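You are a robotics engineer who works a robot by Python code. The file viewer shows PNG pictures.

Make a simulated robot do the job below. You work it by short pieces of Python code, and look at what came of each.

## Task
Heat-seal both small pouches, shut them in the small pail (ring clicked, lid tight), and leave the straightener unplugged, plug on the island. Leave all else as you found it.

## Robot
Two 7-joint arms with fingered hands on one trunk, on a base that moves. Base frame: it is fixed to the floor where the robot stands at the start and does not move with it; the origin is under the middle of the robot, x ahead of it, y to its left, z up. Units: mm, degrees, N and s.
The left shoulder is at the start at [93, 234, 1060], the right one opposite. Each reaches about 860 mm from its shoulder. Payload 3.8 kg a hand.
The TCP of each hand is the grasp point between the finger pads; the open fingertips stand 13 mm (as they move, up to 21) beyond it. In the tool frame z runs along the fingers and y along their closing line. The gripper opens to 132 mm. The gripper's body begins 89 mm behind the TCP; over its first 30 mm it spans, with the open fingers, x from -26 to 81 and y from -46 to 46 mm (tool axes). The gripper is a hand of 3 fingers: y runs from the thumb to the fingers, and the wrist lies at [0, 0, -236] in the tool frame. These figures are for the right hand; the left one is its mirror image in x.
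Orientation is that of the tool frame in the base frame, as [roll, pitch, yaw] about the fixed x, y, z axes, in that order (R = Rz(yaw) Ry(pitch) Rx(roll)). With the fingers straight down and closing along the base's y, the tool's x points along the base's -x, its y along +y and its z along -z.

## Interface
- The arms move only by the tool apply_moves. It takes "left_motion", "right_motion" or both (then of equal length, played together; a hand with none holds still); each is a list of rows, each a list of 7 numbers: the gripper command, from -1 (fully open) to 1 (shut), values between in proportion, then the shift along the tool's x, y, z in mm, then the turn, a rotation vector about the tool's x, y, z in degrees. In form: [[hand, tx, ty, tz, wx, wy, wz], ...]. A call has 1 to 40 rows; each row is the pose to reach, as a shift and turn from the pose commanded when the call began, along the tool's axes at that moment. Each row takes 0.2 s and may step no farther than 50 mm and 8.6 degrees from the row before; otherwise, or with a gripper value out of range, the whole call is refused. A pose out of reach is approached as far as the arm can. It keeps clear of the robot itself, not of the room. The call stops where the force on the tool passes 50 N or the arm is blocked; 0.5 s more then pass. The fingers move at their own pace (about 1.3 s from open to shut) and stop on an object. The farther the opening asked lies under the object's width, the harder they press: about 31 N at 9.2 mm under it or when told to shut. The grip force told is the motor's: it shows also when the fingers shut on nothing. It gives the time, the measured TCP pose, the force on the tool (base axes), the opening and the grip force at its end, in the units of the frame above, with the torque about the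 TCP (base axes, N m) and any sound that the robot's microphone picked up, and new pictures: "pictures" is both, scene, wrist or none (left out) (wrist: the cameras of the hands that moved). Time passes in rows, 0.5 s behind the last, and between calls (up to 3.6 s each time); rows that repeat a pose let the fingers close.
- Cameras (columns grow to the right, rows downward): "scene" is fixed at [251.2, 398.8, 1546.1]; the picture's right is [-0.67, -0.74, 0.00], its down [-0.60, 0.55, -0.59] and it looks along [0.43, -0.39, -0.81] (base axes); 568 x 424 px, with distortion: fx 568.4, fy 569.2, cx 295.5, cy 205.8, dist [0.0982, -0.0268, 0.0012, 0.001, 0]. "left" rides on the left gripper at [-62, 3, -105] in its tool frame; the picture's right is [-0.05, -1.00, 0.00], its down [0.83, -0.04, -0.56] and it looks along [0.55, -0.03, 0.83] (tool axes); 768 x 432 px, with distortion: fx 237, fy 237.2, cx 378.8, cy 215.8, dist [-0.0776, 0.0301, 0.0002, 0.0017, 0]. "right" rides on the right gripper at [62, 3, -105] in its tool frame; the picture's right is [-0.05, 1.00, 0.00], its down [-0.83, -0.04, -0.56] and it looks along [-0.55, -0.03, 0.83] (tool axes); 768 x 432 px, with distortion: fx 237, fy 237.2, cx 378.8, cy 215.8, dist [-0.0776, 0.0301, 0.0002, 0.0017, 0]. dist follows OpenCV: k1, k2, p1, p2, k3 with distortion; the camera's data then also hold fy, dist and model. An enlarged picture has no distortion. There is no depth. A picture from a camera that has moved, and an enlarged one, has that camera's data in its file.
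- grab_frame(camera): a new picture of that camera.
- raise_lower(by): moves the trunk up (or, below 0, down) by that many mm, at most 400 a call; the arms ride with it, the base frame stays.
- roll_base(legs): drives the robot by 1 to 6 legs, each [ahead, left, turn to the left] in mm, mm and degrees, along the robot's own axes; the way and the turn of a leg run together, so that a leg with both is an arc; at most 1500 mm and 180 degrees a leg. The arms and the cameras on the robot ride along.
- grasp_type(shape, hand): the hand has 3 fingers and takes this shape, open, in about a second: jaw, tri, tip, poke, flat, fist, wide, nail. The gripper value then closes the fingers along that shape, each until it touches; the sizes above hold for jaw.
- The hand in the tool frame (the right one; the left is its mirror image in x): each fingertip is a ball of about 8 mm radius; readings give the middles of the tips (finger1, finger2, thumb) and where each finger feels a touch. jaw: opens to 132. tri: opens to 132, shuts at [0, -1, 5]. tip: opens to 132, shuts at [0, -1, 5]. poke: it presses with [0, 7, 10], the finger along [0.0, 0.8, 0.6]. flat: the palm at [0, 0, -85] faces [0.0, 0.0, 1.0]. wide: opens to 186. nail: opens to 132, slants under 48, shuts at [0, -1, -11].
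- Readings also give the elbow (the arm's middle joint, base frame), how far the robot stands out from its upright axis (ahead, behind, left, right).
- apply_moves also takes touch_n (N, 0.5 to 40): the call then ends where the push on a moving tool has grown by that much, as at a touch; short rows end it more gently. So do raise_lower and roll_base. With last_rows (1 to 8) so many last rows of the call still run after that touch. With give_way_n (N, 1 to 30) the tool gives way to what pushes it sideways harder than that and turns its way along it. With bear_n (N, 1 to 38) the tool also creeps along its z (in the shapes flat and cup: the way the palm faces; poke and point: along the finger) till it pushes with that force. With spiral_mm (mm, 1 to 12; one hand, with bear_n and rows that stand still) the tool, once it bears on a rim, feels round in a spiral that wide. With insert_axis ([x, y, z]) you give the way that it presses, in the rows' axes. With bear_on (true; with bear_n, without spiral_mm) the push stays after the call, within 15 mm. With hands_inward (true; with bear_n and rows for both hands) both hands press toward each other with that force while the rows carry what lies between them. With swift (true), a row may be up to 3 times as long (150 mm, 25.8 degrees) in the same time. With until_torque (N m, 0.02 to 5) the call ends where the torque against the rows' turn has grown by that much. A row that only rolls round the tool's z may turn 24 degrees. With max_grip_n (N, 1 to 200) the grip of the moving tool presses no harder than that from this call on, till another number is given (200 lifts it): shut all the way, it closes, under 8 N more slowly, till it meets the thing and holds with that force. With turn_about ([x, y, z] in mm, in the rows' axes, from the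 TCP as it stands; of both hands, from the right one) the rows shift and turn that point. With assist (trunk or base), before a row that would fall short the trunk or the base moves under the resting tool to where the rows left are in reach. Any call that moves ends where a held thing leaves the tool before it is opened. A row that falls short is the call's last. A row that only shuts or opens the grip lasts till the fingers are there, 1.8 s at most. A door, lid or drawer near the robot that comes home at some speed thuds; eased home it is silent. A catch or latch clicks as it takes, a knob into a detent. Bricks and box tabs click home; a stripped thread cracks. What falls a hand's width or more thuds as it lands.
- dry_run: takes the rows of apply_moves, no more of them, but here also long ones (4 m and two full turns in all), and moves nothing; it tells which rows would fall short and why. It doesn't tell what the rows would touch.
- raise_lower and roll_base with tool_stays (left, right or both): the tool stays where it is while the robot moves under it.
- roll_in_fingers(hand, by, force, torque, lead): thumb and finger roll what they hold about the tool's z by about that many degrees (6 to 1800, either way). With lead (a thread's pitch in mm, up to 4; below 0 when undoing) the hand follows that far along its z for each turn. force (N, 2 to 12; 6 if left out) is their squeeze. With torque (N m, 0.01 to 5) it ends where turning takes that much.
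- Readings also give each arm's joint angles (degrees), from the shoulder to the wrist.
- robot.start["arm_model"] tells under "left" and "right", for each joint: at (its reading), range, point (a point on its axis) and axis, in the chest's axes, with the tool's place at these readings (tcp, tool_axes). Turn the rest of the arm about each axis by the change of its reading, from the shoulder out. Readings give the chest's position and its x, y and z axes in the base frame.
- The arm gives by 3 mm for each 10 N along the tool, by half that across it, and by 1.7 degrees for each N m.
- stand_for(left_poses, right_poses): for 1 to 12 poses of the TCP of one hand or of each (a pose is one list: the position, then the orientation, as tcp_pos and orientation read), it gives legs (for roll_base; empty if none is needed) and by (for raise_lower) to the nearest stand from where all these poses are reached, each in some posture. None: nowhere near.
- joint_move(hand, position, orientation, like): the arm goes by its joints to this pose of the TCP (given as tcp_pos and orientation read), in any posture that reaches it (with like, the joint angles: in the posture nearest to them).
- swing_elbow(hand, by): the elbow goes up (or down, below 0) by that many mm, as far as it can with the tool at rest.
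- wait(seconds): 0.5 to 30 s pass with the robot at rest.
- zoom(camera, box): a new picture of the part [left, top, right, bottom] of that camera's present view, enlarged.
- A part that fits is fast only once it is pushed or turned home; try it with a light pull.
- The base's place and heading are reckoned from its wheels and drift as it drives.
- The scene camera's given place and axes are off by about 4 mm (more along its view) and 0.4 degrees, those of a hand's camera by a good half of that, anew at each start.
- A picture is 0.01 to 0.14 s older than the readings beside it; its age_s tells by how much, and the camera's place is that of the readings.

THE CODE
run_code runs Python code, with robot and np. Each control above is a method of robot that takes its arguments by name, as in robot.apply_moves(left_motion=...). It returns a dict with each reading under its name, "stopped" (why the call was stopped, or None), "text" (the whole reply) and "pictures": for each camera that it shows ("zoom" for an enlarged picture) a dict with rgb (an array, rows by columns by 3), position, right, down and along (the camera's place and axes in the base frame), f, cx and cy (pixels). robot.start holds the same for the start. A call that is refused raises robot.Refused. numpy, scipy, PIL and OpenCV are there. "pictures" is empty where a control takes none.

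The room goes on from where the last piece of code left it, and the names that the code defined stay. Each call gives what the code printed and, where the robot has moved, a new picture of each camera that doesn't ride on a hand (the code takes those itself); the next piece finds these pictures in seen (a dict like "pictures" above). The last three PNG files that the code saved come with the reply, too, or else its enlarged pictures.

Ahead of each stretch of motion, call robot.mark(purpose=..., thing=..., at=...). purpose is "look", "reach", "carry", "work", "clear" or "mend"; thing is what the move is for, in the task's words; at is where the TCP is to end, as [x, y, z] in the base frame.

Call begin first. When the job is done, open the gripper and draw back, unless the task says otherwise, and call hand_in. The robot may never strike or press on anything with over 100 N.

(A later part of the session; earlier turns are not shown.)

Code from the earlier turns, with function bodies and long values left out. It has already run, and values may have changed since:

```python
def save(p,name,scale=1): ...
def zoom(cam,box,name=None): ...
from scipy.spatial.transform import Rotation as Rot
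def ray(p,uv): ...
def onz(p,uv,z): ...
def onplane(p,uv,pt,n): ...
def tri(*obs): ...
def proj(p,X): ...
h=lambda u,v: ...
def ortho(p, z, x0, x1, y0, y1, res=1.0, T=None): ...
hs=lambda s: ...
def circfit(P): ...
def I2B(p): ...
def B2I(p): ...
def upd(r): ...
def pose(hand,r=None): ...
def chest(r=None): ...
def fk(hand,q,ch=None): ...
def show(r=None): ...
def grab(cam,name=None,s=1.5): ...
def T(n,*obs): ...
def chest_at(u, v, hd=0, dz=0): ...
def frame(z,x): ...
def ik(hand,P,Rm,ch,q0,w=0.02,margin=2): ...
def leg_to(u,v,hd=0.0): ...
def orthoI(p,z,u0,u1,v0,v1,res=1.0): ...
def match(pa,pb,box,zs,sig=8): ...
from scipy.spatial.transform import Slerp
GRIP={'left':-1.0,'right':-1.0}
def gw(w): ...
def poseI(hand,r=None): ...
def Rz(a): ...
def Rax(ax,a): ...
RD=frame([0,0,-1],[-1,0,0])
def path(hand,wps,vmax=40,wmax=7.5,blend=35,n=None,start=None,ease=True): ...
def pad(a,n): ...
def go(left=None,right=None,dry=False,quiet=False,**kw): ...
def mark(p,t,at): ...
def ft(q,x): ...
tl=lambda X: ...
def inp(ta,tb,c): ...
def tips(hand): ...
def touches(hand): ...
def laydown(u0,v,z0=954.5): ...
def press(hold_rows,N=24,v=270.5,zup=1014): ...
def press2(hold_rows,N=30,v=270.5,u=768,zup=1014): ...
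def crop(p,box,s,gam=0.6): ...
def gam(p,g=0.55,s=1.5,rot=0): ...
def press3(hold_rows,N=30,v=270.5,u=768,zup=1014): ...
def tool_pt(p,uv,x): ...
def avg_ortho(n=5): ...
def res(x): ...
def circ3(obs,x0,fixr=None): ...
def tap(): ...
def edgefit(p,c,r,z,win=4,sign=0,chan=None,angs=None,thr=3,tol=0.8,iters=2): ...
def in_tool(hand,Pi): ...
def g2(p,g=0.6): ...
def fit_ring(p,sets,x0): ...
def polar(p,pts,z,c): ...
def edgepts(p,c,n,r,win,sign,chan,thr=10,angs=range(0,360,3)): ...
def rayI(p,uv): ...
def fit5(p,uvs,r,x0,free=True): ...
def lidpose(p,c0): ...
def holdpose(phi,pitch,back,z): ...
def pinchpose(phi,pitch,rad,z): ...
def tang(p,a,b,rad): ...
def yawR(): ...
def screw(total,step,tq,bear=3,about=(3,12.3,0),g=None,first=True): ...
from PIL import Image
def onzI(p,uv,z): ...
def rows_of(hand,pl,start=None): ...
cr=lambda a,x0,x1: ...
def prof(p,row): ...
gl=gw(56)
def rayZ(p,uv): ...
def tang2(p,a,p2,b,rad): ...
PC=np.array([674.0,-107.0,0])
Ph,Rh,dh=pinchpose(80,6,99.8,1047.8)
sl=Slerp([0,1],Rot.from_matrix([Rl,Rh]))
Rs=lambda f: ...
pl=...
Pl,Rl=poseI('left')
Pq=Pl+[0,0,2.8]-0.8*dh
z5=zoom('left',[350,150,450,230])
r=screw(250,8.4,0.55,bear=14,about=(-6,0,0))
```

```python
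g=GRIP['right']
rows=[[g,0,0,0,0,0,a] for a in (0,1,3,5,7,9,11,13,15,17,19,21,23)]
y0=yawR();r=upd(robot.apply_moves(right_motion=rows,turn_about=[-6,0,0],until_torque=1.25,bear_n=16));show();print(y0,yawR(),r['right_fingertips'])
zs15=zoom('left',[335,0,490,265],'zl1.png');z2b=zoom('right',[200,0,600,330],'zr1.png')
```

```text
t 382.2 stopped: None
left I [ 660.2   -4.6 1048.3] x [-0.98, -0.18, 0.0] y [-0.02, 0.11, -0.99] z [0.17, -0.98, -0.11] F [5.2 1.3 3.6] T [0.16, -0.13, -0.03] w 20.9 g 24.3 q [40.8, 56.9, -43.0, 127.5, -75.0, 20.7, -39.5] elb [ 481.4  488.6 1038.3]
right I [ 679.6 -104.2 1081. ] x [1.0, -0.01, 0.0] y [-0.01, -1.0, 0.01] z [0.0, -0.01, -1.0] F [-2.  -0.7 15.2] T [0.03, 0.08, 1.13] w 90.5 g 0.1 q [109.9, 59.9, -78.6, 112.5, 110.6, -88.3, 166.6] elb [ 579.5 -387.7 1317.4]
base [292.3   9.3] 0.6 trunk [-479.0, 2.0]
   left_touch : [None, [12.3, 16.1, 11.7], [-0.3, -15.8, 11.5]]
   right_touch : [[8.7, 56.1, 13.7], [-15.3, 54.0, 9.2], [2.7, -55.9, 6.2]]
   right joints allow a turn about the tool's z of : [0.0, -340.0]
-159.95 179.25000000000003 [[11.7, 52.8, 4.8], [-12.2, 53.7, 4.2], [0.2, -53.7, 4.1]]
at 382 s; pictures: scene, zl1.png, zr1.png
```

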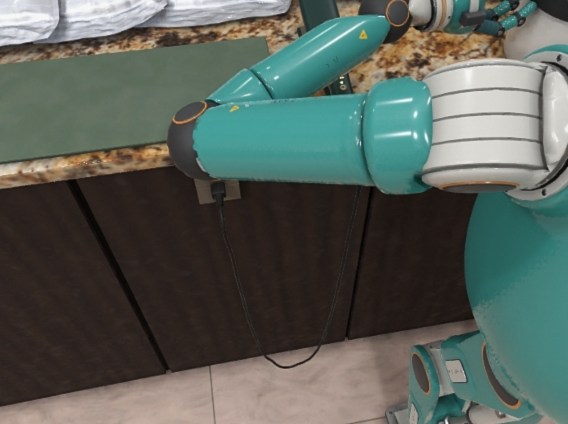

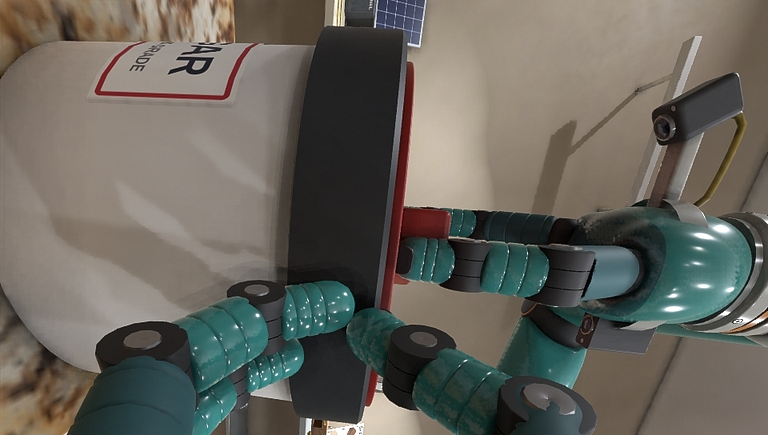

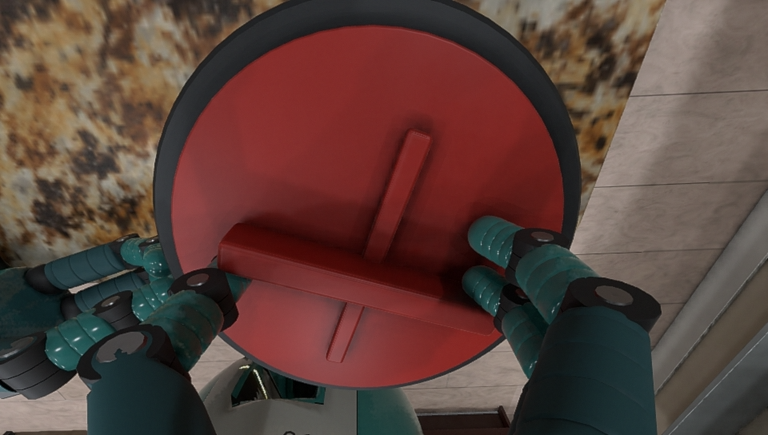

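```python
x,e,n=lidpose(z2b,[673,-106,1067]);print(x[:3].round(2).tolist(),np.degrees(x[3:]).round(2).tolist(),e,n)
a,b=onzI(z2b,(421,131),1072.3),onzI(z2b,(336,361),1072.3);ribdir=np.degrees(np.arctan2(*(a-b)[1::-1]));print('rib',a.round(1),b.round(1),ribdir,(a+b)/2)
C=np.array([x[0]+0.5,x[1],0]);PSI_P=ribdir-90;print(PSI_P)
P0,R0_=poseI('right');y0=yawR()-360;off=np.array([0,0,4.6])
RPN=Rz(PSI_P+1.5)@RD
Hov=C+[0,0,1107]+off
pr_=[(P0+[0,0,3],Rz(y0+3)@RD,g),(P0+[0,0,11],Rz(y0+5)@RD,g),(P0+[0,0,23]+(Hov-P0)*[.4,.4,0],Rz(y0+6)@RD,gw(86)),(Hov,Rz(y0+11)@RD,gw(78))]
rem=PSI_P+1.5-(y0+11)
for f,w in ((0.27,68),(0.62,56),(0.92,48)): pr_.append((Hov,Rz(y0+11+rem*f)@RD,gw(w)))
pr_+=[(Hov-[0,0,4],RPN,gw(44)),(Hov-[0,0,9],RPN,gw(44))]
Pl,Rl=poseI('left');PC=np.array([672.,-107.,0]);Pv,Rv_,dh=pinchpose(80,12,128,1052)
pl=[(Pl,Rl,gw(30))]+path('left',[(Pl-6*dh,Rl,gw(42)),(Pv,Rv_,gw(56))],n=6,blend=5)
r=go(left=pl,right=pr_,dry=True)
if 'every row is in reach' in r['text']:
    mark('reach','lid handle, to try the ring with a light pull',C+[0,0,1086])
    r=go(left=pl,right=pr_)
    z2=zoom('right',[200,0,600,330],'zr1.png');zs16=zoom('left',[335,0,490,265],'zl1.png')
    x,e,n=lidpose(z2,[673,-107,1067]);print(x[:3].round(2).tolist(),np.degrees(x[3:]).round(2).tolist(),e,n,in_tool('right',x[:3]));print(tips('right').round(1),r['right_fingertips'])
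```

```text
[670.68, -108.42, 1066.23] [-0.08, -0.22] 0.04438157440615953 101
rib [ 726.3 -129.2 1072.3] [ 616.7  -89.  1072.3] -20.147403119987242 [ 671.5 -109.1 1072.3]
-110.14740311998725
9 rows; DRY: every row is in reach
left fingertips at the last pose, as now bent (base frame): [[575.0, -320.0, 1050.0], [552.0, -314.0, 1033.0], [562.0, -321.0, 1064.0]]
right fingertips at the last pose, as now bent (base frame): [[560.0, -476.0, 1089.0], [542.0, -491.0, 1089.0], [485.0, -398.0, 1090.0]]
t 384.5 stopped: stopped in row 5 (right hand): the held thing left the tool; the commanded pose is now the measured one
left I [ 655.4    5.1 1049.3] x [-0.99, -0.17, 0.0] y [-0.02, 0.14, -0.99] z [0.17, -0.98, -0.14] F [ 0.8 -0.7  0.3] T [-0.02, -0.04, 0.03] w 51.4 g 0.1 q [40.5, 59.5, -42.2, 129.2, -74.7, 21.4, -38.5] elb [ 472.9  495.7 1046.3]
right I [ 673.5 -109.6 1101.9] x [1.0, 0.09, 0.0] y [0.09, -1.0, -0.0] z [0.0, 0.0, -1.0] F [-0.1 -0.2  0.6] T [-0.02, 0.02, -0.03] w 32.0 g 30.0 q [110.7, 61.5, -76.0, 112.5, 112.9, -90.8, 160.4] elb [ 570.3 -393.4 1322. ]
base [292.3   9.3] 0.6 trunk [-479.0, 2.0]
   left joints allow a turn about the tool's z of : [140.0, -350.0]
   right joints allow a turn about the tool's z of : [10.0, -340.0]
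   stopped in row 5 (right hand) : the held thing left the tool; the commanded pose is now the measured one
[670.68, -107.72, 1067.61] [-0.13, -0.3] 0.017389026888395165 96 [-2.7 -2.1 34.3]
[[ 687.3 -124.7 1101.4]
 [ 663.  -126.5 1100.7]
 [ 672.8  -99.  1105.4]] [[12.3, 16.3, 0.5], [-12.0, 15.9, 1.2], [0.2, -10.6, -3.5]]
at 385 s; pictures: scene, zr1.png, zl1.png
```

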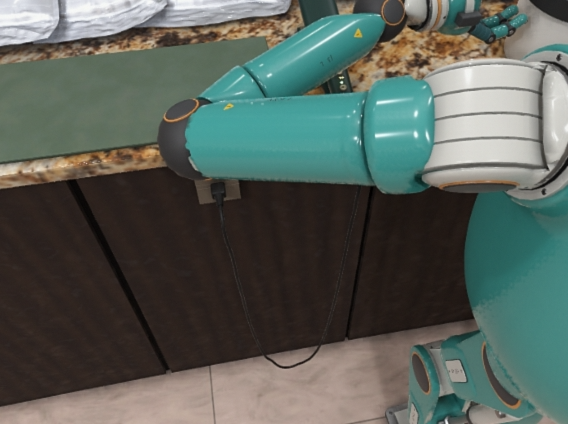

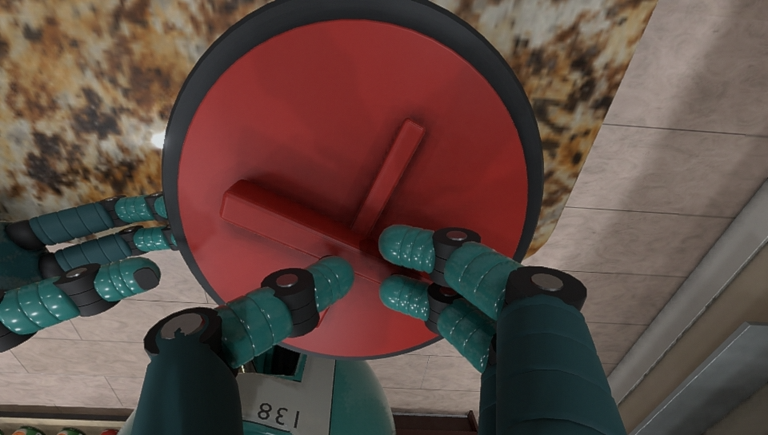

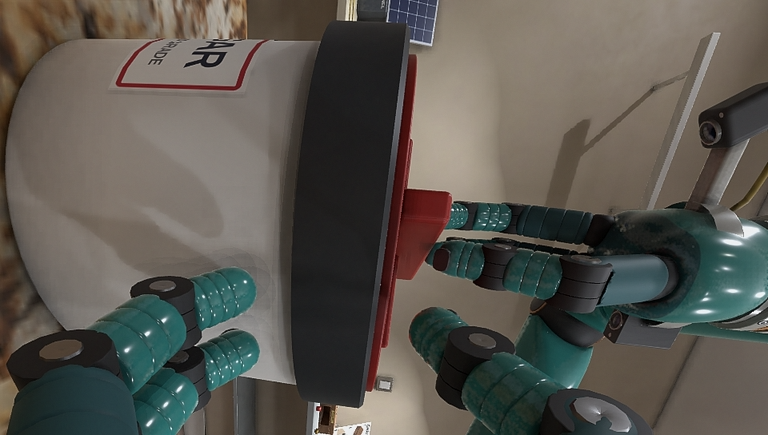

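```python
a,b=onzI(z2,(413,123),1072.5),onzI(z2,(372,231),1072.5);print('rib',a.round(1),b.round(1),np.degrees(np.arctan2(*(a-b)[1::-1])))
a,b=onzI(z2,(222,214),1087.5),onzI(z2,(310,256),1087.5);print('bar',a.round(1),b.round(1),np.degrees(np.arctan2(*(a-b)[1::-1])))
C=np.array([671.3,-108.0,0]);PSI_P=-110.2;RPN=Rz(PSI_P)@RD
P0,R0_=poseI('right');y0=yawR();Hov=C+[0,0,1106]
pr_=[(Hov,Rz(y0+2)@RD,gw(60))]
for f in (0.27,0.62,0.92): pr_.append((Hov,Rz(y0+2+(PSI_P-y0-2)*f)@RD,gw(52)))
pr_+=[(Hov-[0,0,2],RPN,gw(48)),(Hov-[0,0,6],RPN,gw(46))]
Pl,Rl=poseI('left');PC=np.array([671.5,-108.,0]);Pv,Rv_,dh=pinchpose(80,12,124,1052)
pl=path('left',[(Pv,Rv_,gw(56))],n=4)
r=go(left=pl,right=pr_)
z2=zoom('right',[200,0,600,330],'zr1.png');zs16=zoom('left',[335,0,490,265],'zl1.png')
x,e,n=lidpose(z2,[673,-107,1067]);print(x[:3].round(2).tolist(),np.degrees(x[3:]).round(2).tolist(),e,n,in_tool('right',x[:3]));print(tips('right').round(1),r['right_fingertips'])
```

```text
rib [ 724.6 -130.1 1072.5] [ 678.  -116.8 1072.5] -15.911444697796208
bar [ 689.5  -52.9 1087.5] [ 671.2  -88.5 1087.5] 62.79530914229509
t 387.3 stopped: None
left I [ 647.6   13.3 1051.2] x [-0.98, -0.18, 0.0] y [-0.04, 0.2, -0.98] z [0.17, -0.96, -0.21] F [ 0.4 -0.1 -0.2] T [0.01, -0.0, 0.0] w 55.3 g 0.2 q [43.8, 64.1, -44.0, 131.9, -78.3, 21.4, -31.1] elb [ 473.8  506.6 1078. ]
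right I [ 672.5 -106.5 1100.1] x [0.35, 0.94, 0.0] y [0.94, -0.35, 0.0] z [0.0, 0.0, -1.0] F [ 0.5 -0.1  0.3] T [-0.02, 0.03, 0.01] w 45.0 g 0.1 q [105.1, 59.9, -68.6, 112.9, 110.2, -95.0, 98.1] elb [ 583.1 -391.  1298.7]
base [292.3   9.3] 0.6 trunk [-479.0, 2.0]
   left joints allow a turn about the tool's z of : [140.0, -350.0]
   right joints allow a turn about the tool's z of : [80.0, -270.0]
[671.27, -107.27, 1067.65] [0.17, -0.23] 0.0345205713372394 94 [-1.3 -0.9 32.4]
[[ 705.4 -105.9 1094.2]
 [ 698.7 -127.9 1095. ]
 [ 642.   -95.5 1096.5]] [[11.9, 30.7, 6.0], [-11.0, 32.0, 5.1], [-0.2, -32.4, 3.5]]
at 387 s; pictures: scene, zr1.png, zl1.png
```

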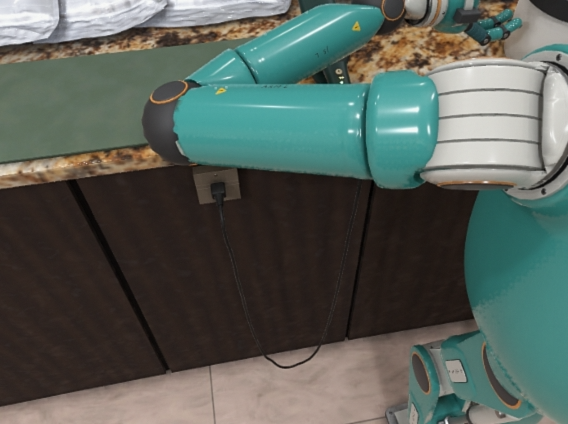

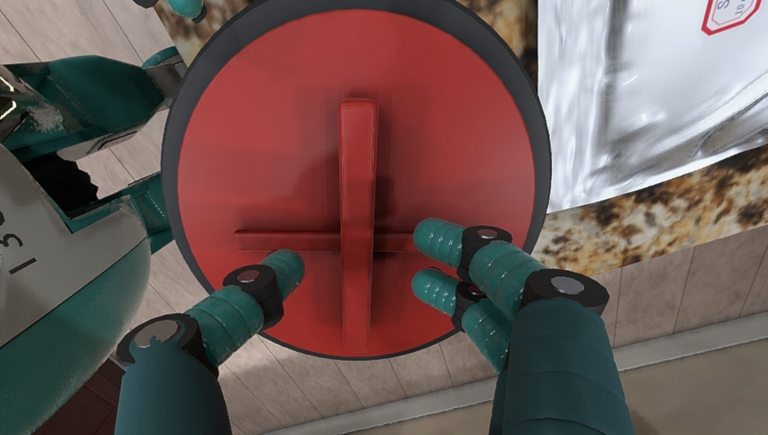

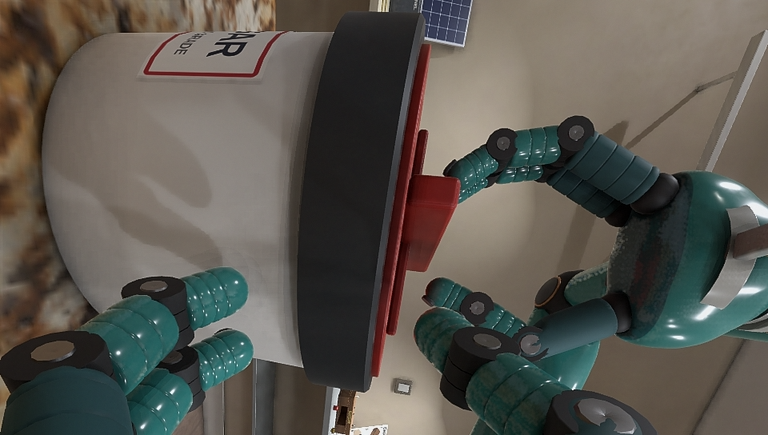

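```python
P0,R0_=poseI('right');G=P0+R0_@np.array([-0.3,-0.9,0]);G[2]=1086.2
r=go(right=[(np.r_[G[:2],1095],RPN,gw(40)),(np.r_[G[:2],1089],RPN,gw(34)),(G,RPN,gw(28)),(G,RPN,1.0)],max_grip_n=200)
print(r['right_fingertips'])
zs17=zoom('left',[335,0,490,265])
mark('work','ring, light pull',G+[0,0,6])
P1,R1_=poseI('right')
r=go(right=[(P1+[0,0,d],R1_,1.0) for d in (1.5,4,6,6,6)])
zs18=zoom('left',[335,0,490,265]);Image.fromarray(np.vstack([g2(zs17,0.6),g2(zs18,0.6)])).save('cmp.png')
```

```text
t 389.0 stopped: None
left I [ 647.2   13.6 1051.5] x [-0.98, -0.18, 0.0] y [-0.04, 0.2, -0.98] z [0.17, -0.96, -0.21] F [-0.1 -0.5  0.4] T [-0.02, 0.01, 0.0] w 55.3 g 0.1 q [43.8, 64.2, -43.9, 132.0, -78.4, 21.4, -31.0] elb [ 474.   508.1 1079.2]
right I [ 672.1 -109.1 1084.6] x [0.35, 0.94, -0.01] y [0.94, -0.35, -0.0] z [-0.0, -0.01, -1.0] F [-0.3 -0.5  0.4] T [-0.03, -0.07, -0.05] w 20.8 g 30.7 q [103.7, 59.5, -69.4, 113.7, 109.0, -94.2, 98.6] elb [ 584.9 -392.1 1291.3]
base [292.3   9.3] 0.6 trunk [-479.0, 2.0]
   right_touch : [[11.9, 8.8, 2.6], [-11.0, 7.7, 3.2], [-0.3, -6.0, 0.7]]
   right joints allow a turn about the tool's z of : [80.0, -270.0]
[[12.4, 13.9, 2.8], [-11.5, 13.4, 2.2], [0.1, -11.1, 1.4]]
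t 390.3 stopped: None
left I [ 647.3   13.5 1051.4] x [-0.98, -0.18, 0.0] y [-0.04, 0.2, -0.98] z [0.17, -0.96, -0.21] F [ 0.2  0.6 -0.5] T [0.01, 0.01, 0.02] w 55.3 g 0.0 q [43.8, 64.2, -44.0, 132.0, -78.4, 21.4, -31.0] elb [ 474.   508.1 1079.2]
right I [ 670.9 -108.5 1090.6] x [0.34, 0.94, -0.0] y [0.94, -0.34, -0.01] z [-0.01, -0.0, -1.0] F [ 1.3  0.2 -1.4] T [-0.01, -0.01, -0.01] w 18.8 g 31.2 q [104.2, 59.6, -69.1, 113.2, 109.6, -94.7, 98.3] elb [ 584.5 -392.8 1293. ]
base [292.3   9.3] 0.6 trunk [-479.0, 2.0]
   left_mean force : [0.15, -0.12, -0.06]
   right_mean force : [-0.41, -0.02, -1.28]
   right_touch : [[12.2, 9.0, 3.1], [-11.1, 8.5, 2.4], [0.1, -5.0, 1.1]]
   right joints allow a turn about the tool's z of : [80.0, -270.0]
at 390 s; pictures: scene, cmp.png
```

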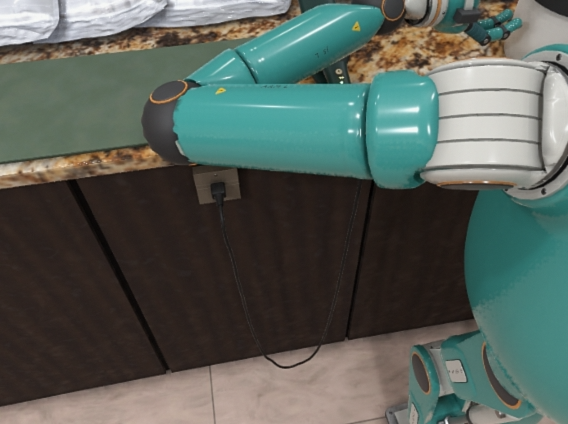

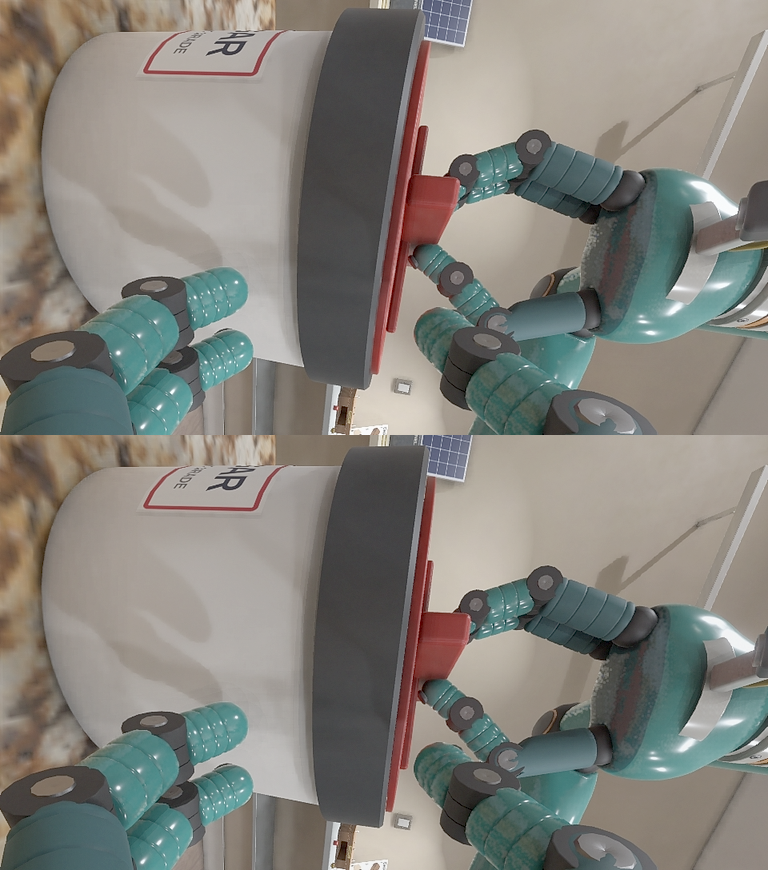

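```python
mark('mend','ring, lift it clear and press it home again',[671,-108,1084])
P2,R2_=poseI('right')
r=go(right=[(P2+[0,0,d],R2_,1.0) for d in (5,13,19,21)])
zs19=zoom('left',[335,0,490,265]);Image.fromarray(g2(zs19,0.6)).resize((1536,870),Image.BICUBIC).save('cmp.png')
z2=zoom('right',[200,0,600,330],'zr1.png')
x,e,n=lidpose(z2,[671,-108,1094]);print(x[:3].round(2).tolist(),np.degrees(x[3:]).round(2).tolist(),e,n,in_tool('right',x[:3]))
```

```text
t 391.4 stopped: None
left I [ 647.2   13.6 1051.3] x [-0.98, -0.18, 0.0] y [-0.04, 0.2, -0.98] z [0.17, -0.96, -0.21] F [ 0.1  0.2 -0.3] T [-0.02, 0.01, -0.02] w 55.3 g 0.1 q [43.7, 64.2, -44.0, 132.0, -78.4, 21.4, -31.0] elb [ 474.   508.1 1079.2]
right I [ 671.2 -109.  1111.8] x [0.34, 0.94, -0.0] y [0.94, -0.34, -0.01] z [-0.01, -0.0, -1.0] F [-0.5 -0.1 -1. ] T [0.01, -0.02, 0.03] w 18.8 g 31.1 q [106.1, 59.7, -67.8, 111.5, 111.8, -96.9, 97.8] elb [ 584.5 -390.1 1304.1]
base [292.3   9.3] 0.6 trunk [-479.0, 2.0]
   right_touch : [[12.0, 8.8, 3.1], [-11.2, 9.1, 3.0], [0.0, -5.3, 1.9]]
   right joints allow a turn about the tool's z of : [80.0, -270.0]
[671.36, -108.24, 1093.79] [2.57, -0.6] 0.022109730020112295 84 [ 0.9 -0.  18. ]
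at 391 s; pictures: scene, cmp.png, zr1.png
```

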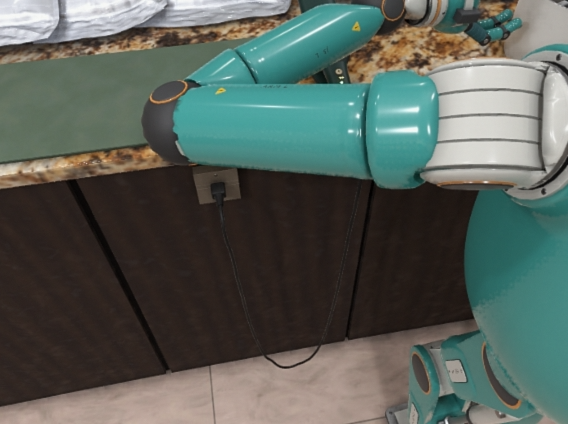

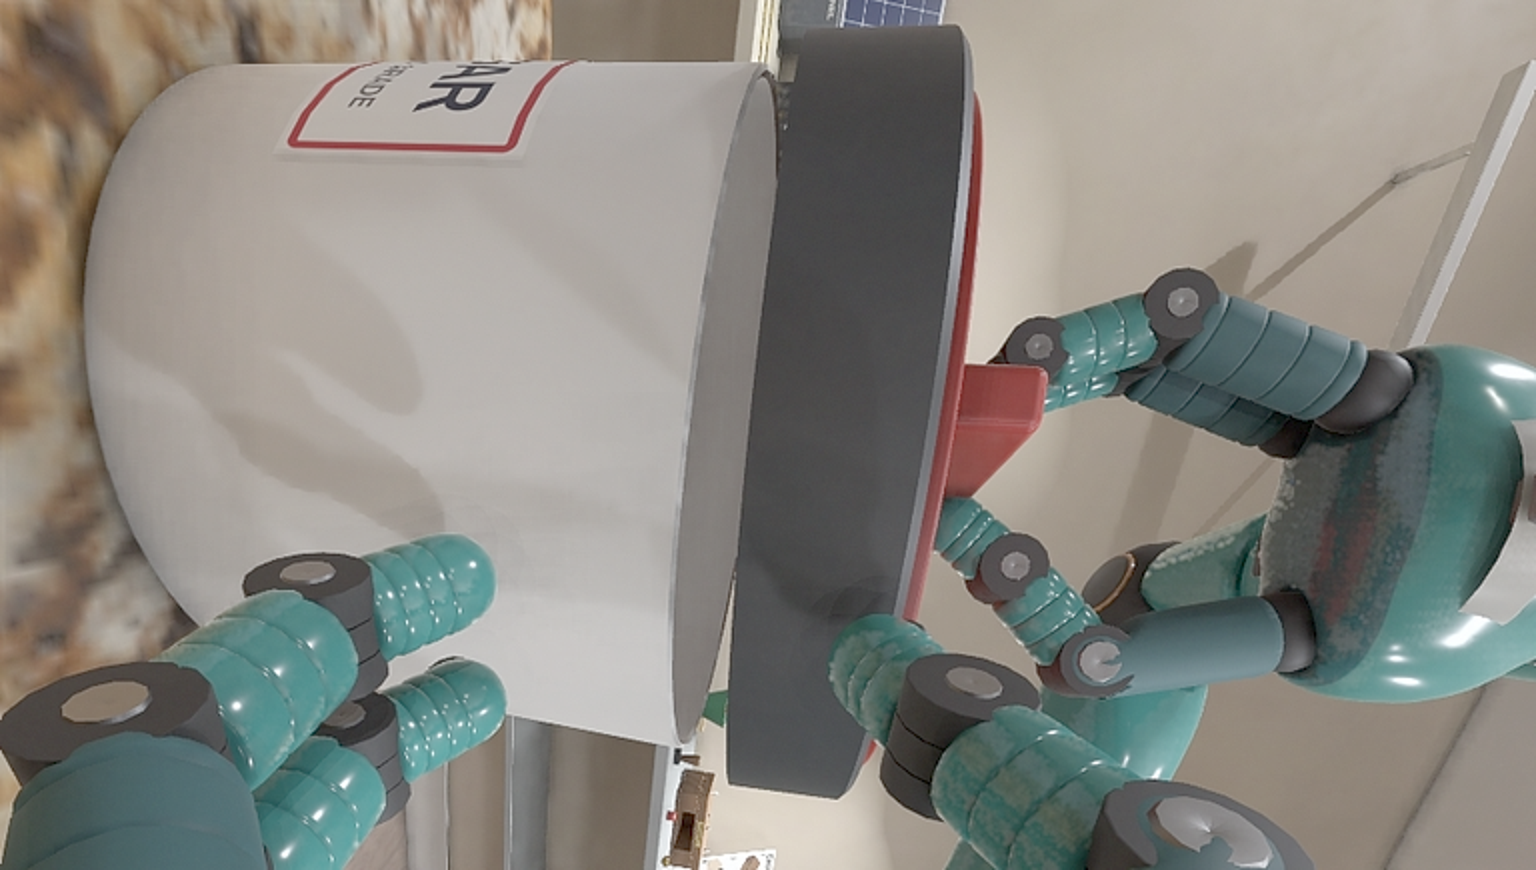

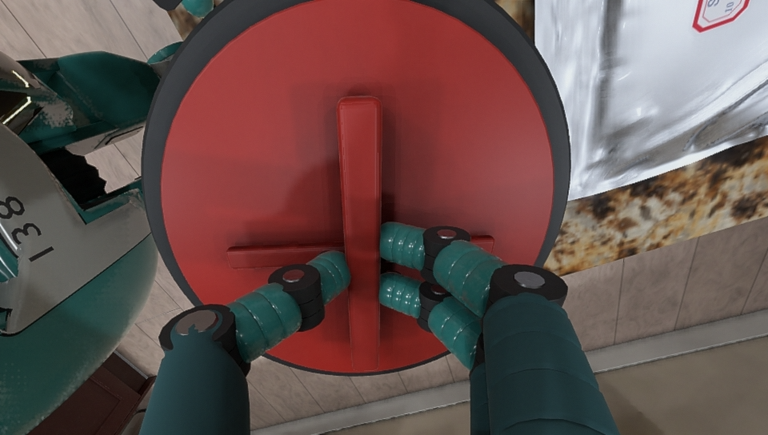

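```python
za=zoom('left',[380,0,480,60]);zb=zoom('left',[365,200,465,260])
Image.fromarray(np.vstack([g2(za,0.55),g2(zb,0.55)])).save('zl23.png')
for rr in (87,88,89): print('rim',rr,tang2(zs19,h(755,62),zs19,h(672,745),rr))
print('ring bottom',tang2(zs19,h(815,29),zs19,h(732,784),95.2),'ring top',tang2(zs19,h(955,25),zs19,h(838,798),95.2))
print('before lift: ring',tang2(zs17,(345,10),zs17,(307,380),95.2),tang2(zs16,(345,13),zs16,(307,382),95.2))
```

```text
rim 87 (array([ 672.4, -105.6]), np.float64(232.0))
rim 88 (array([ 672.2, -108.3]), np.float64(234.7))
rim 89 (array([ 672. , -110.9]), np.float64(237.4))
ring bottom (array([ 670.8, -109. ]), np.float64(235.5)) ring top (array([ 672.1, -109.2]), np.float64(235.6))
before lift: ring (array([ 671.6, -109.2]), np.float64(235.6)) (array([ 670.9, -109. ]), np.float64(235.3))
at 391 s; pictures: zl23.png
```

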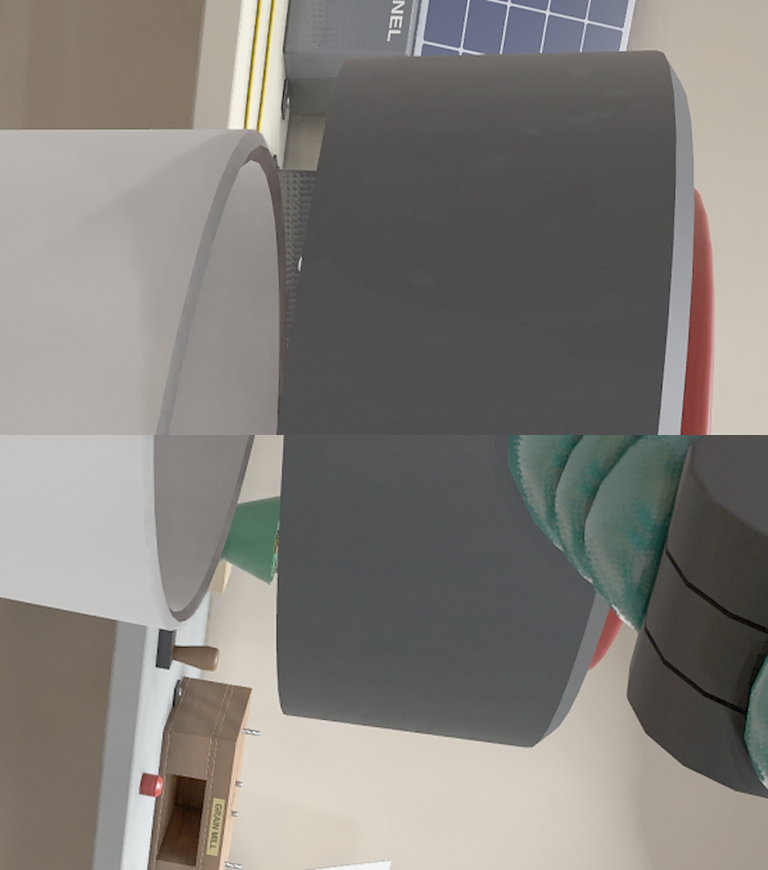

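```python
nrm=np.array([np.tan(np.radians(2.4)),np.tan(np.radians(-0.4)),1]);nrm/=np.linalg.norm(nrm)
ax=np.cross(nrm,[0,0,1]);Rlev=Rot.from_rotvec(ax/np.linalg.norm(ax)*np.arcsin(np.linalg.norm(ax))).as_matrix()
P3,R3_=poseI('right');piv=np.array([671.4,-108.2,1088.])
Pn=piv+Rlev@(P3-piv)+[0,0.3,0];Rn=Rlev@R3_
r=go(right=[(Pn+[0,0,-d],Rn,1.0) for d in (2,6,10,13,16,19,22,25,28,30)],touch_n=5)
zs20=zoom('left',[335,0,490,265]);Image.fromarray(g2(zs20,0.6)).save('cmp.png')
```

```text
t 394.0 stopped: stopped in row 10 (right hand): the force on the tool changed by as much as was asked; the commanded pose now lies on the row's line, as far along as the tool got
left I [ 647.3   13.5 1051.3] x [-0.98, -0.18, 0.0] y [-0.04, 0.2, -0.98] z [0.17, -0.96, -0.21] F [-0.4  0.6  0. ] T [-0.02, 0.01, -0.02] w 55.3 g 0.1 q [43.7, 64.2, -43.9, 132.0, -78.4, 21.4, -31.0] elb [ 474.   508.1 1079.2]
right I [ 669.6 -108.  1086. ] x [0.34, 0.94, 0.01] y [0.94, -0.34, 0.04] z [0.04, -0.01, -1.0] F [-0.  -0.9 -0.1] T [-0.04, 0.0, 0.01] w 19.1 g 31.2 q [103.9, 60.0, -68.7, 116.0, 107.3, -93.8, 100.3] elb [ 585.  -394.1 1291.8]
base [292.3   9.3] 0.6 trunk [-479.0, 3.0]
   right_touch : [[12.5, 8.8, 3.1], [-10.6, 9.0, 3.6], [0.0, -4.6, 1.2]]
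   right joints allow a turn about the tool's z of : [70.0, -270.0]
   stopped in row 10 (right hand) : the force on the tool changed by as much as was asked; the commanded pose now lies on the row's line, as far along as the tool got
at 394 s; pictures: scene, cmp.png
```

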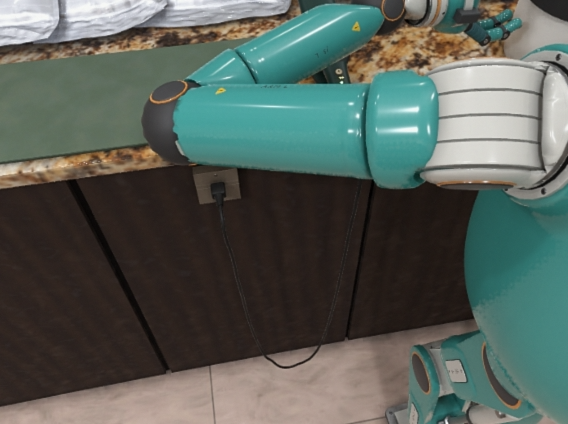

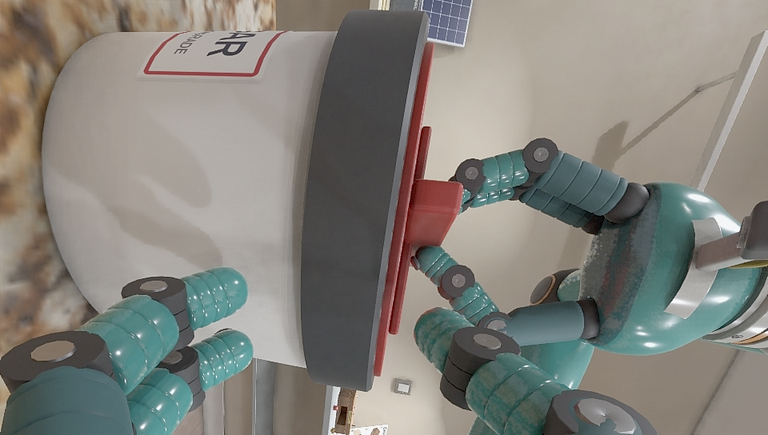

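```python
mark('work','ring, press it home on the small pail',[670,-108,1082])
r=upd(robot.apply_moves(right_motion=[[1.0,0,0,0,0,0,0]]*9,bear_n=38));show();print(r['right_fingertips'])
zs21=zoom('left',[335,0,490,265]);Image.fromarray(np.vstack([g2(zs17,0.6),g2(zs21,0.6)])).save('cmp.png')
```

```text
t 396.2 stopped: None
left I [ 645.7   13.6 1050.6] x [-0.98, -0.18, 0.0] y [-0.04, 0.2, -0.98] z [0.17, -0.96, -0.21] F [0.6 0.8 0.7] T [-0.04, 0.01, 0.03] w 55.3 g 0.1 q [43.7, 64.1, -44.0, 131.9, -78.3, 21.4, -31.1] elb [ 474.2  508.4 1075.8]
right I [ 669.5 -107.3 1084.2] x [0.34, 0.94, 0.02] y [0.94, -0.34, 0.04] z [0.05, 0.0, -1.0] F [-4.1 -4.9 36.3] T [-0.09, 0.11, 0.02] w 20.5 g 30.5 q [103.2, 60.0, -68.7, 116.3, 106.4, -93.2, 100.4] elb [ 585.  -390.5 1291.6]
base [292.3   9.3] 0.6 trunk [-479.0, 3.0]
   left_mean force : [0.15, -0.1, 0.02]
   right_mean force : [-5.17, -1.05, 29.31]
   right_touch : [[12.3, 9.4, 2.9], [-11.0, 9.1, 3.4], [-1.3, -6.8, 3.5]]
   right joints allow a turn about the tool's z of : [70.0, -270.0]
[[11.8, 15.2, 4.1], [-12.2, 13.7, 2.6], [-0.2, -10.1, 0.1]]
at 396 s; pictures: scene, cmp.png
```

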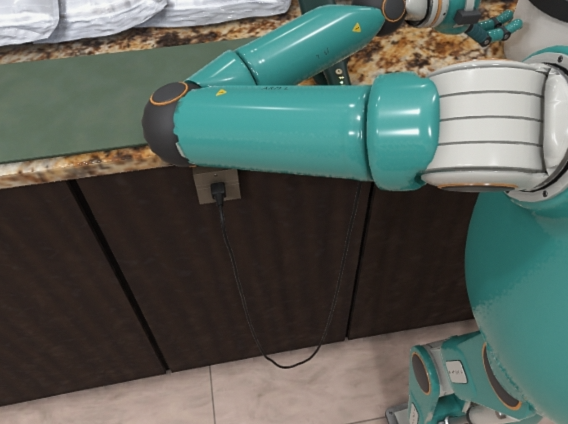

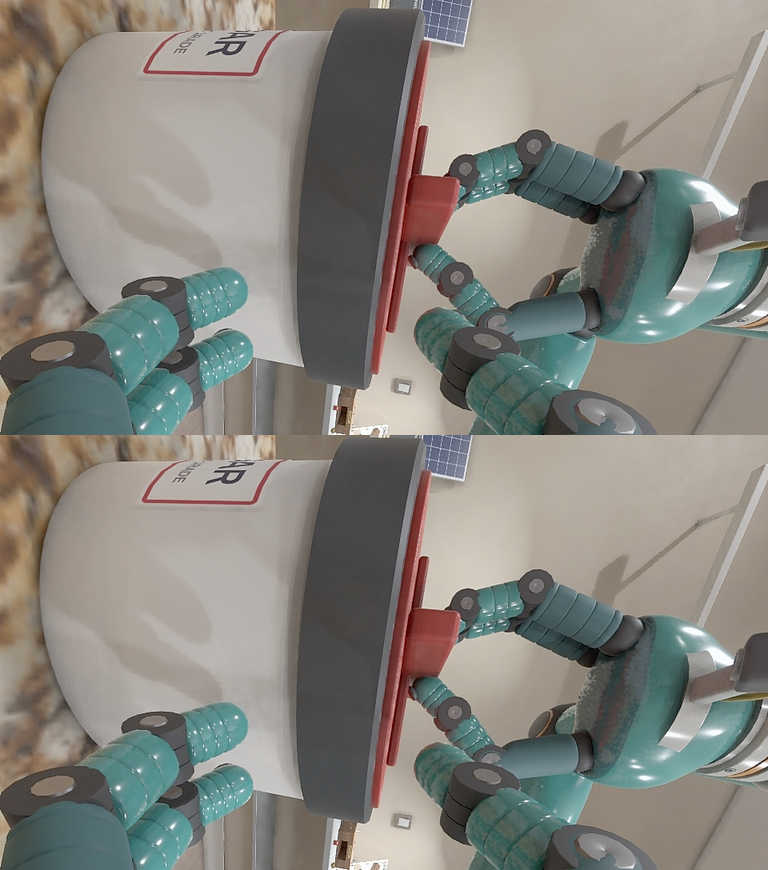

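```python
PC=np.array([671.5,-108.5,0]);Ph,Rh,dh=pinchpose(80,20,93.5,1047)
pl=path('left',[(Ph-8*dh+[0,0,3],Rh,gw(56)),(Ph,Rh,gw(56))],vmax=12,wmax=6,blend=6)
r=go(left=pl,quiet=True);print(poseI('left')[0],B2I(r['right_contact_force']),r.get('heard'))
Rl=poseI('left')[1];dl=Rl.T@np.array([0,0,-1.])
r=upd(robot.apply_moves(left_motion=[[gl,*(dl*d),0,0,0] for d in (5,10,14,18,22,25,25)],right_motion=[[1.0,0,0,d,0,0,0] for d in (0.5,1,1.5,2,2.5,3,3)]));show()
```

```text
[ 657.1  -15.5 1048.6] [-4.6 -4.2 33.3] None
t 400.1 stopped: None
left I [ 658.2  -15.5 1031.5] x [-0.98, -0.18, -0.01] y [-0.05, 0.31, -0.95] z [0.17, -0.93, -0.31] F [-1.7  6.1 16.7] T [-0.5, -0.07, 0.01] w 62.7 g 0.1 q [54.1, 60.5, -53.5, 129.3, -95.8, 23.5, -12.7] elb [ 516.   484.2 1090.5]
right I [ 669.6 -107.  1083.9] x [0.34, 0.94, 0.02] y [0.94, -0.34, 0.05] z [0.05, 0.0, -1.0] F [-2.9 -3.3 37.9] T [-0.08, 0.16, -0.02] w 20.9 g 30.6 q [103.0, 59.9, -68.8, 116.1, 106.2, -93.2, 100.3] elb [ 581.2 -394.7 1291.3]
base [292.3   9.3] 0.6 trunk [-479.0, 3.0]
   left_touch : [None, None, [0.8, -38.6, 6.0]]
   right_touch : [[12.3, 10.0, 2.5], [-10.8, 10.3, 3.3], [-0.9, -7.3, 3.8]]
   left joints allow a turn about the tool's z of : [230.0, -190.0]
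   right joints allow a turn about the tool's z of : [70.0, -270.0]
at 400 s; pictures: scene
```

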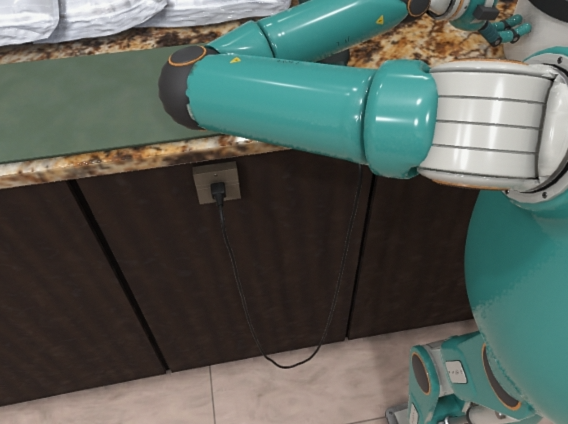

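```python
r=upd(robot.apply_moves(left_motion=[[gl,*(dl*d),0,0,0] for d in (3,6,8.5,8.5,8.5)],right_motion=[[1.0,0,0,d,0,0,0] for d in (1,2.2,3,3,3)]));show()
zs22=zoom('left',[335,0,490,265]);Image.fromarray(g2(zs22,0.6)).save('cmp.png')
```

```text
t 401.8 stopped: None
left I [ 658.3  -17.1 1031.8] x [-0.98, -0.18, -0.02] y [-0.04, 0.29, -0.96] z [0.17, -0.94, -0.3] F [ 1.2  3.5 31.4] T [-0.72, -0.03, 0.05] w 62.8 g 0.1 q [53.3, 60.2, -53.5, 129.2, -95.6, 22.3, -13.9] elb [ 511.8  483.7 1087.4]
right I [ 669.5 -106.6 1082. ] x [0.34, 0.94, 0.02] y [0.94, -0.34, 0.05] z [0.06, -0.0, -1.0] F [-3.7 -3.  42.4] T [-0.11, -0.02, -0.02] w 21.7 g 31.0 q [103.0, 59.9, -68.8, 116.4, 105.7, -93.0, 100.6] elb [ 583.5 -394.9 1290.7]
base [292.3   9.3] 0.6 trunk [-479.0, 3.0]
   left_mean force : [3.13, 3.35, 31.93]
   left_touch : [None, None, [-0.2, -37.8, 5.9]]
   right_mean force : [-4.9, -2.08, 43.67]
   right_touch : [[12.1, 10.5, 3.1], [-10.9, 10.8, 3.3], [-2.5, -6.0, 3.8]]
   left joints allow a turn about the tool's z of : [230.0, -190.0]
   right joints allow a turn about the tool's z of : [70.0, -270.0]
at 402 s; pictures: scene, cmp.png
```

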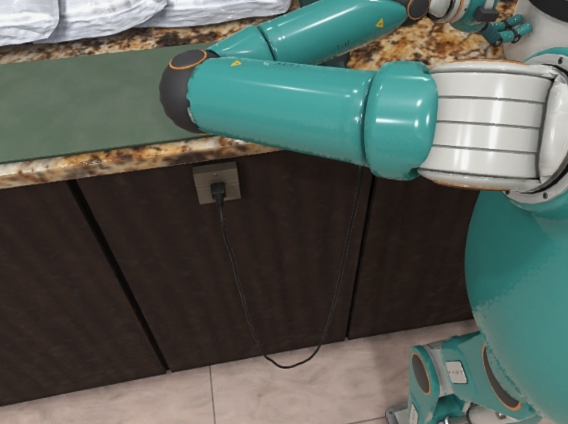

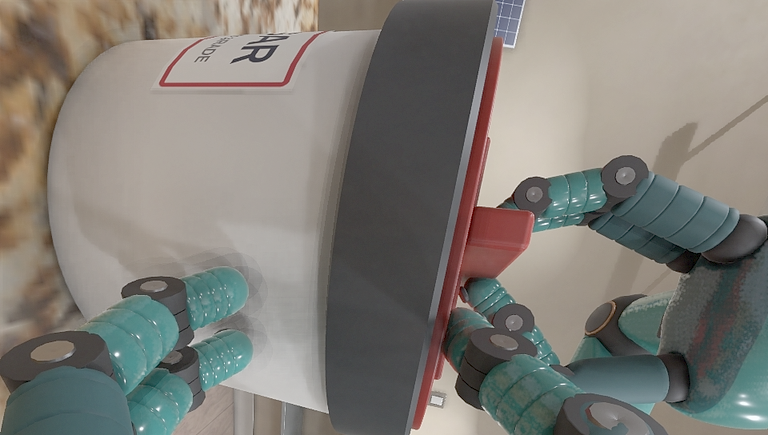

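```python
mark('clear','lid handle',[670,-108,1105])
Rl=poseI('left')[1];ul=Rl.T@np.array([0,0,1.]);ol=Rl.T@(-dh)
r=upd(robot.apply_moves(left_motion=[[gl,*(ul*d+ol*o),0,0,0] for d,o in ((9,0),(21,0),(31,0),(36,3),(37,10),(36,16),(35,18))],
  right_motion=[[gg,0,0,-d,0,0,0] for d,gg in ((6,1.0),(13,1.0),(17,1.0),(17,gw(44)),(24,gw(48)),(35,gw(54)),(42,gw(58)))]));show()
z2=zoom('right',[200,0,600,330],'zr1.png');x,e,n=lidpose(z2,[671,-108,1067]);print(x[:3].round(2).tolist(),np.degrees(x[3:]).round(2).tolist(),e,n)
print(tips('left').round(1),tips('right').round(1))
```

```text
t 404.6 stopped: None
left I [ 654.6    1.4 1050.5] x [-0.98, -0.17, -0.0] y [-0.06, 0.34, -0.94] z [0.17, -0.93, -0.34] F [-0.1  0.3  0.3] T [-0.03, -0.02, -0.01] w 55.8 g 0.1 q [54.8, 64.4, -50.2, 131.8, -90.8, 26.0, -13.2] elb [ 509.4  496.8 1109.1]
right I [ 670.6 -108.1 1102.9] x [0.34, 0.94, 0.01] y [0.94, -0.34, 0.04] z [0.04, -0.01, -1.0] F [-0.  -0.1 -0.8] T [0.0, 0.0, 0.0] w 56.9 g 0.0 q [105.0, 59.9, -67.4, 114.8, 108.6, -95.6, 100.0] elb [ 582.9 -392.1 1298.4]
base [292.3   9.3] 0.6 trunk [-479.0, 3.0]
   left joints allow a turn about the tool's z of : [160.0, -180.0]
   right joints allow a turn about the tool's z of : [80.0, -270.0]
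[671.79, -107.12, 1067.48] [0.2, -0.31] 0.026873206908092584 94
[[ 665.9   10.2 1014.8]
 [ 641.8    6.5 1015.1]
 [ 656.9  -15.3 1084.4]] [[ 708.6 -109.5 1099.3]
 [ 699.7 -131.  1099.4]
 [ 636.   -95.  1097.7]]
at 405 s; pictures: scene, zr1.png
```

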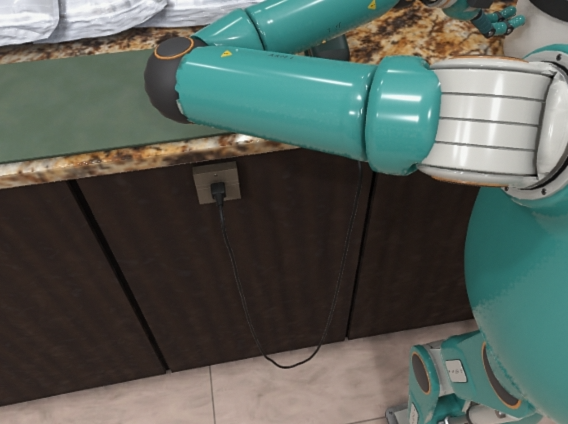

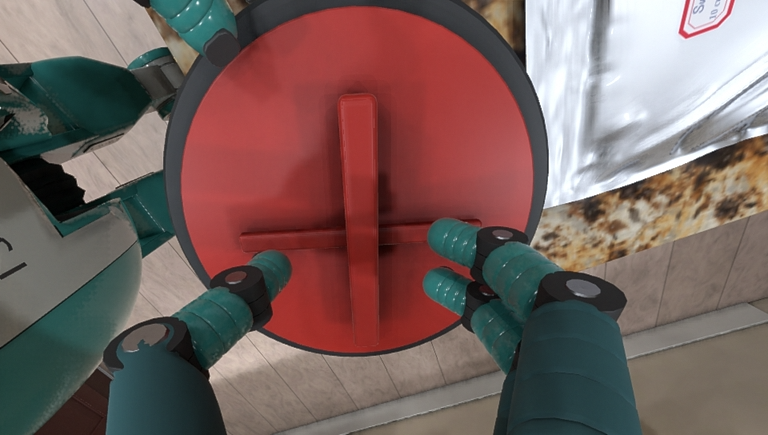

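```python
PC=np.array([671.8,-107.3,0]);R10=Rz(10)@RD;dr=-R10[:,1]
HR=PC+147.0*dr+[0,0,1087]
P0,R0_=poseI('right')
pr_=path('right',[(P0+[0,-6,9],Rz(-104)@RD,gw(60)),(HR+[0,0,22],Rz(2)@RD,gw(90)),(HR,R10,gw(90))],vmax=20,wmax=7.9,blend=10)
Pl,Rl=poseI('left');PL=Pl-1.1*dh+[0,0,-5]
pl=path('left',[(PL,Rl,gl)],n=4)
r=go(left=pl,right=pr_,dry=True)
if 'every row is in reach' in r['text']:
    mark('reach','ring, to press it home',HR-[0,0,9])
    r=go(left=pl,right=pr_)
    z2=zoom('right',[380,0,768,330],'zr1.png');x,e,n=lidpose(z2,[671,-108,1067]);print(x[:3].round(2).tolist(),np.degrees(x[3:]).round(2).tolist(),e,n)
    for hd in ('left','right'): print(tips(hd).round(1),[round(float(np.hypot(*(t[:2]-PC[:2]))),1) for t in tips(hd)])
    zs22=zoom('left',[335,0,490,265]);Image.fromarray(g2(zs22,0.6)).save('cmp.png')
```

```text
17 rows; DRY: every row is in reach
left fingertips at the last pose, as now bent (base frame): [[576.0, -334.0, 1010.0], [553.0, -325.0, 1010.0], [556.0, -352.0, 1079.0]]
right fingertips at the last pose, as now bent (base frame): [[468.0, -537.0, 1082.0], [491.0, -545.0, 1082.0], [453.0, -609.0, 1083.0]]
t 409.2 stopped: None
left I [ 655.1    1.3 1046.2] x [-0.98, -0.17, -0.0] y [-0.06, 0.34, -0.94] z [0.16, -0.92, -0.34] F [ 1.1  0.2 -0.7] T [-0.01, -0.02, -0.01] w 55.8 g 0.1 q [54.1, 64.2, -50.5, 131.4, -90.7, 25.8, -14.0] elb [ 505.7  498.8 1106.9]
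right I [ 694.8 -251.9 1087.2] x [-0.99, -0.17, 0.0] y [-0.17, 0.99, 0.0] z [-0.0, 0.0, -1.0] F [-0.4  0.3  0.1] T [0.01, 0.04, -0.01] w 88.4 g 0.1 q [85.5, 76.6, -53.5, 111.7, 104.9, -102.6, -42.2] elb [ 516.6 -481.4 1249.7]
base [292.3   9.3] 0.6 trunk [-479.0, 3.0]
   left joints allow a turn about the tool's z of : [160.0, -180.0]
   right joints allow a turn about the tool's z of : [220.0, -130.0]
[673.87, -106.36, 1066.57] [-0.16, -0.13] 0.07056664447407712 66
[[ 666.4   10.1 1010.4]
 [ 642.3    6.4 1010.8]
 [ 657.5  -15.5 1080. ]] [117.5, 117.5, 92.9]
[[ 673.7 -201.4 1082.7]
 [ 697.3 -197.8 1080.9]
 [ 703.4 -304.7 1083.5]] [94.1, 94.0, 199.9]
at 409 s; pictures: scene, zr1.png, cmp.png
```

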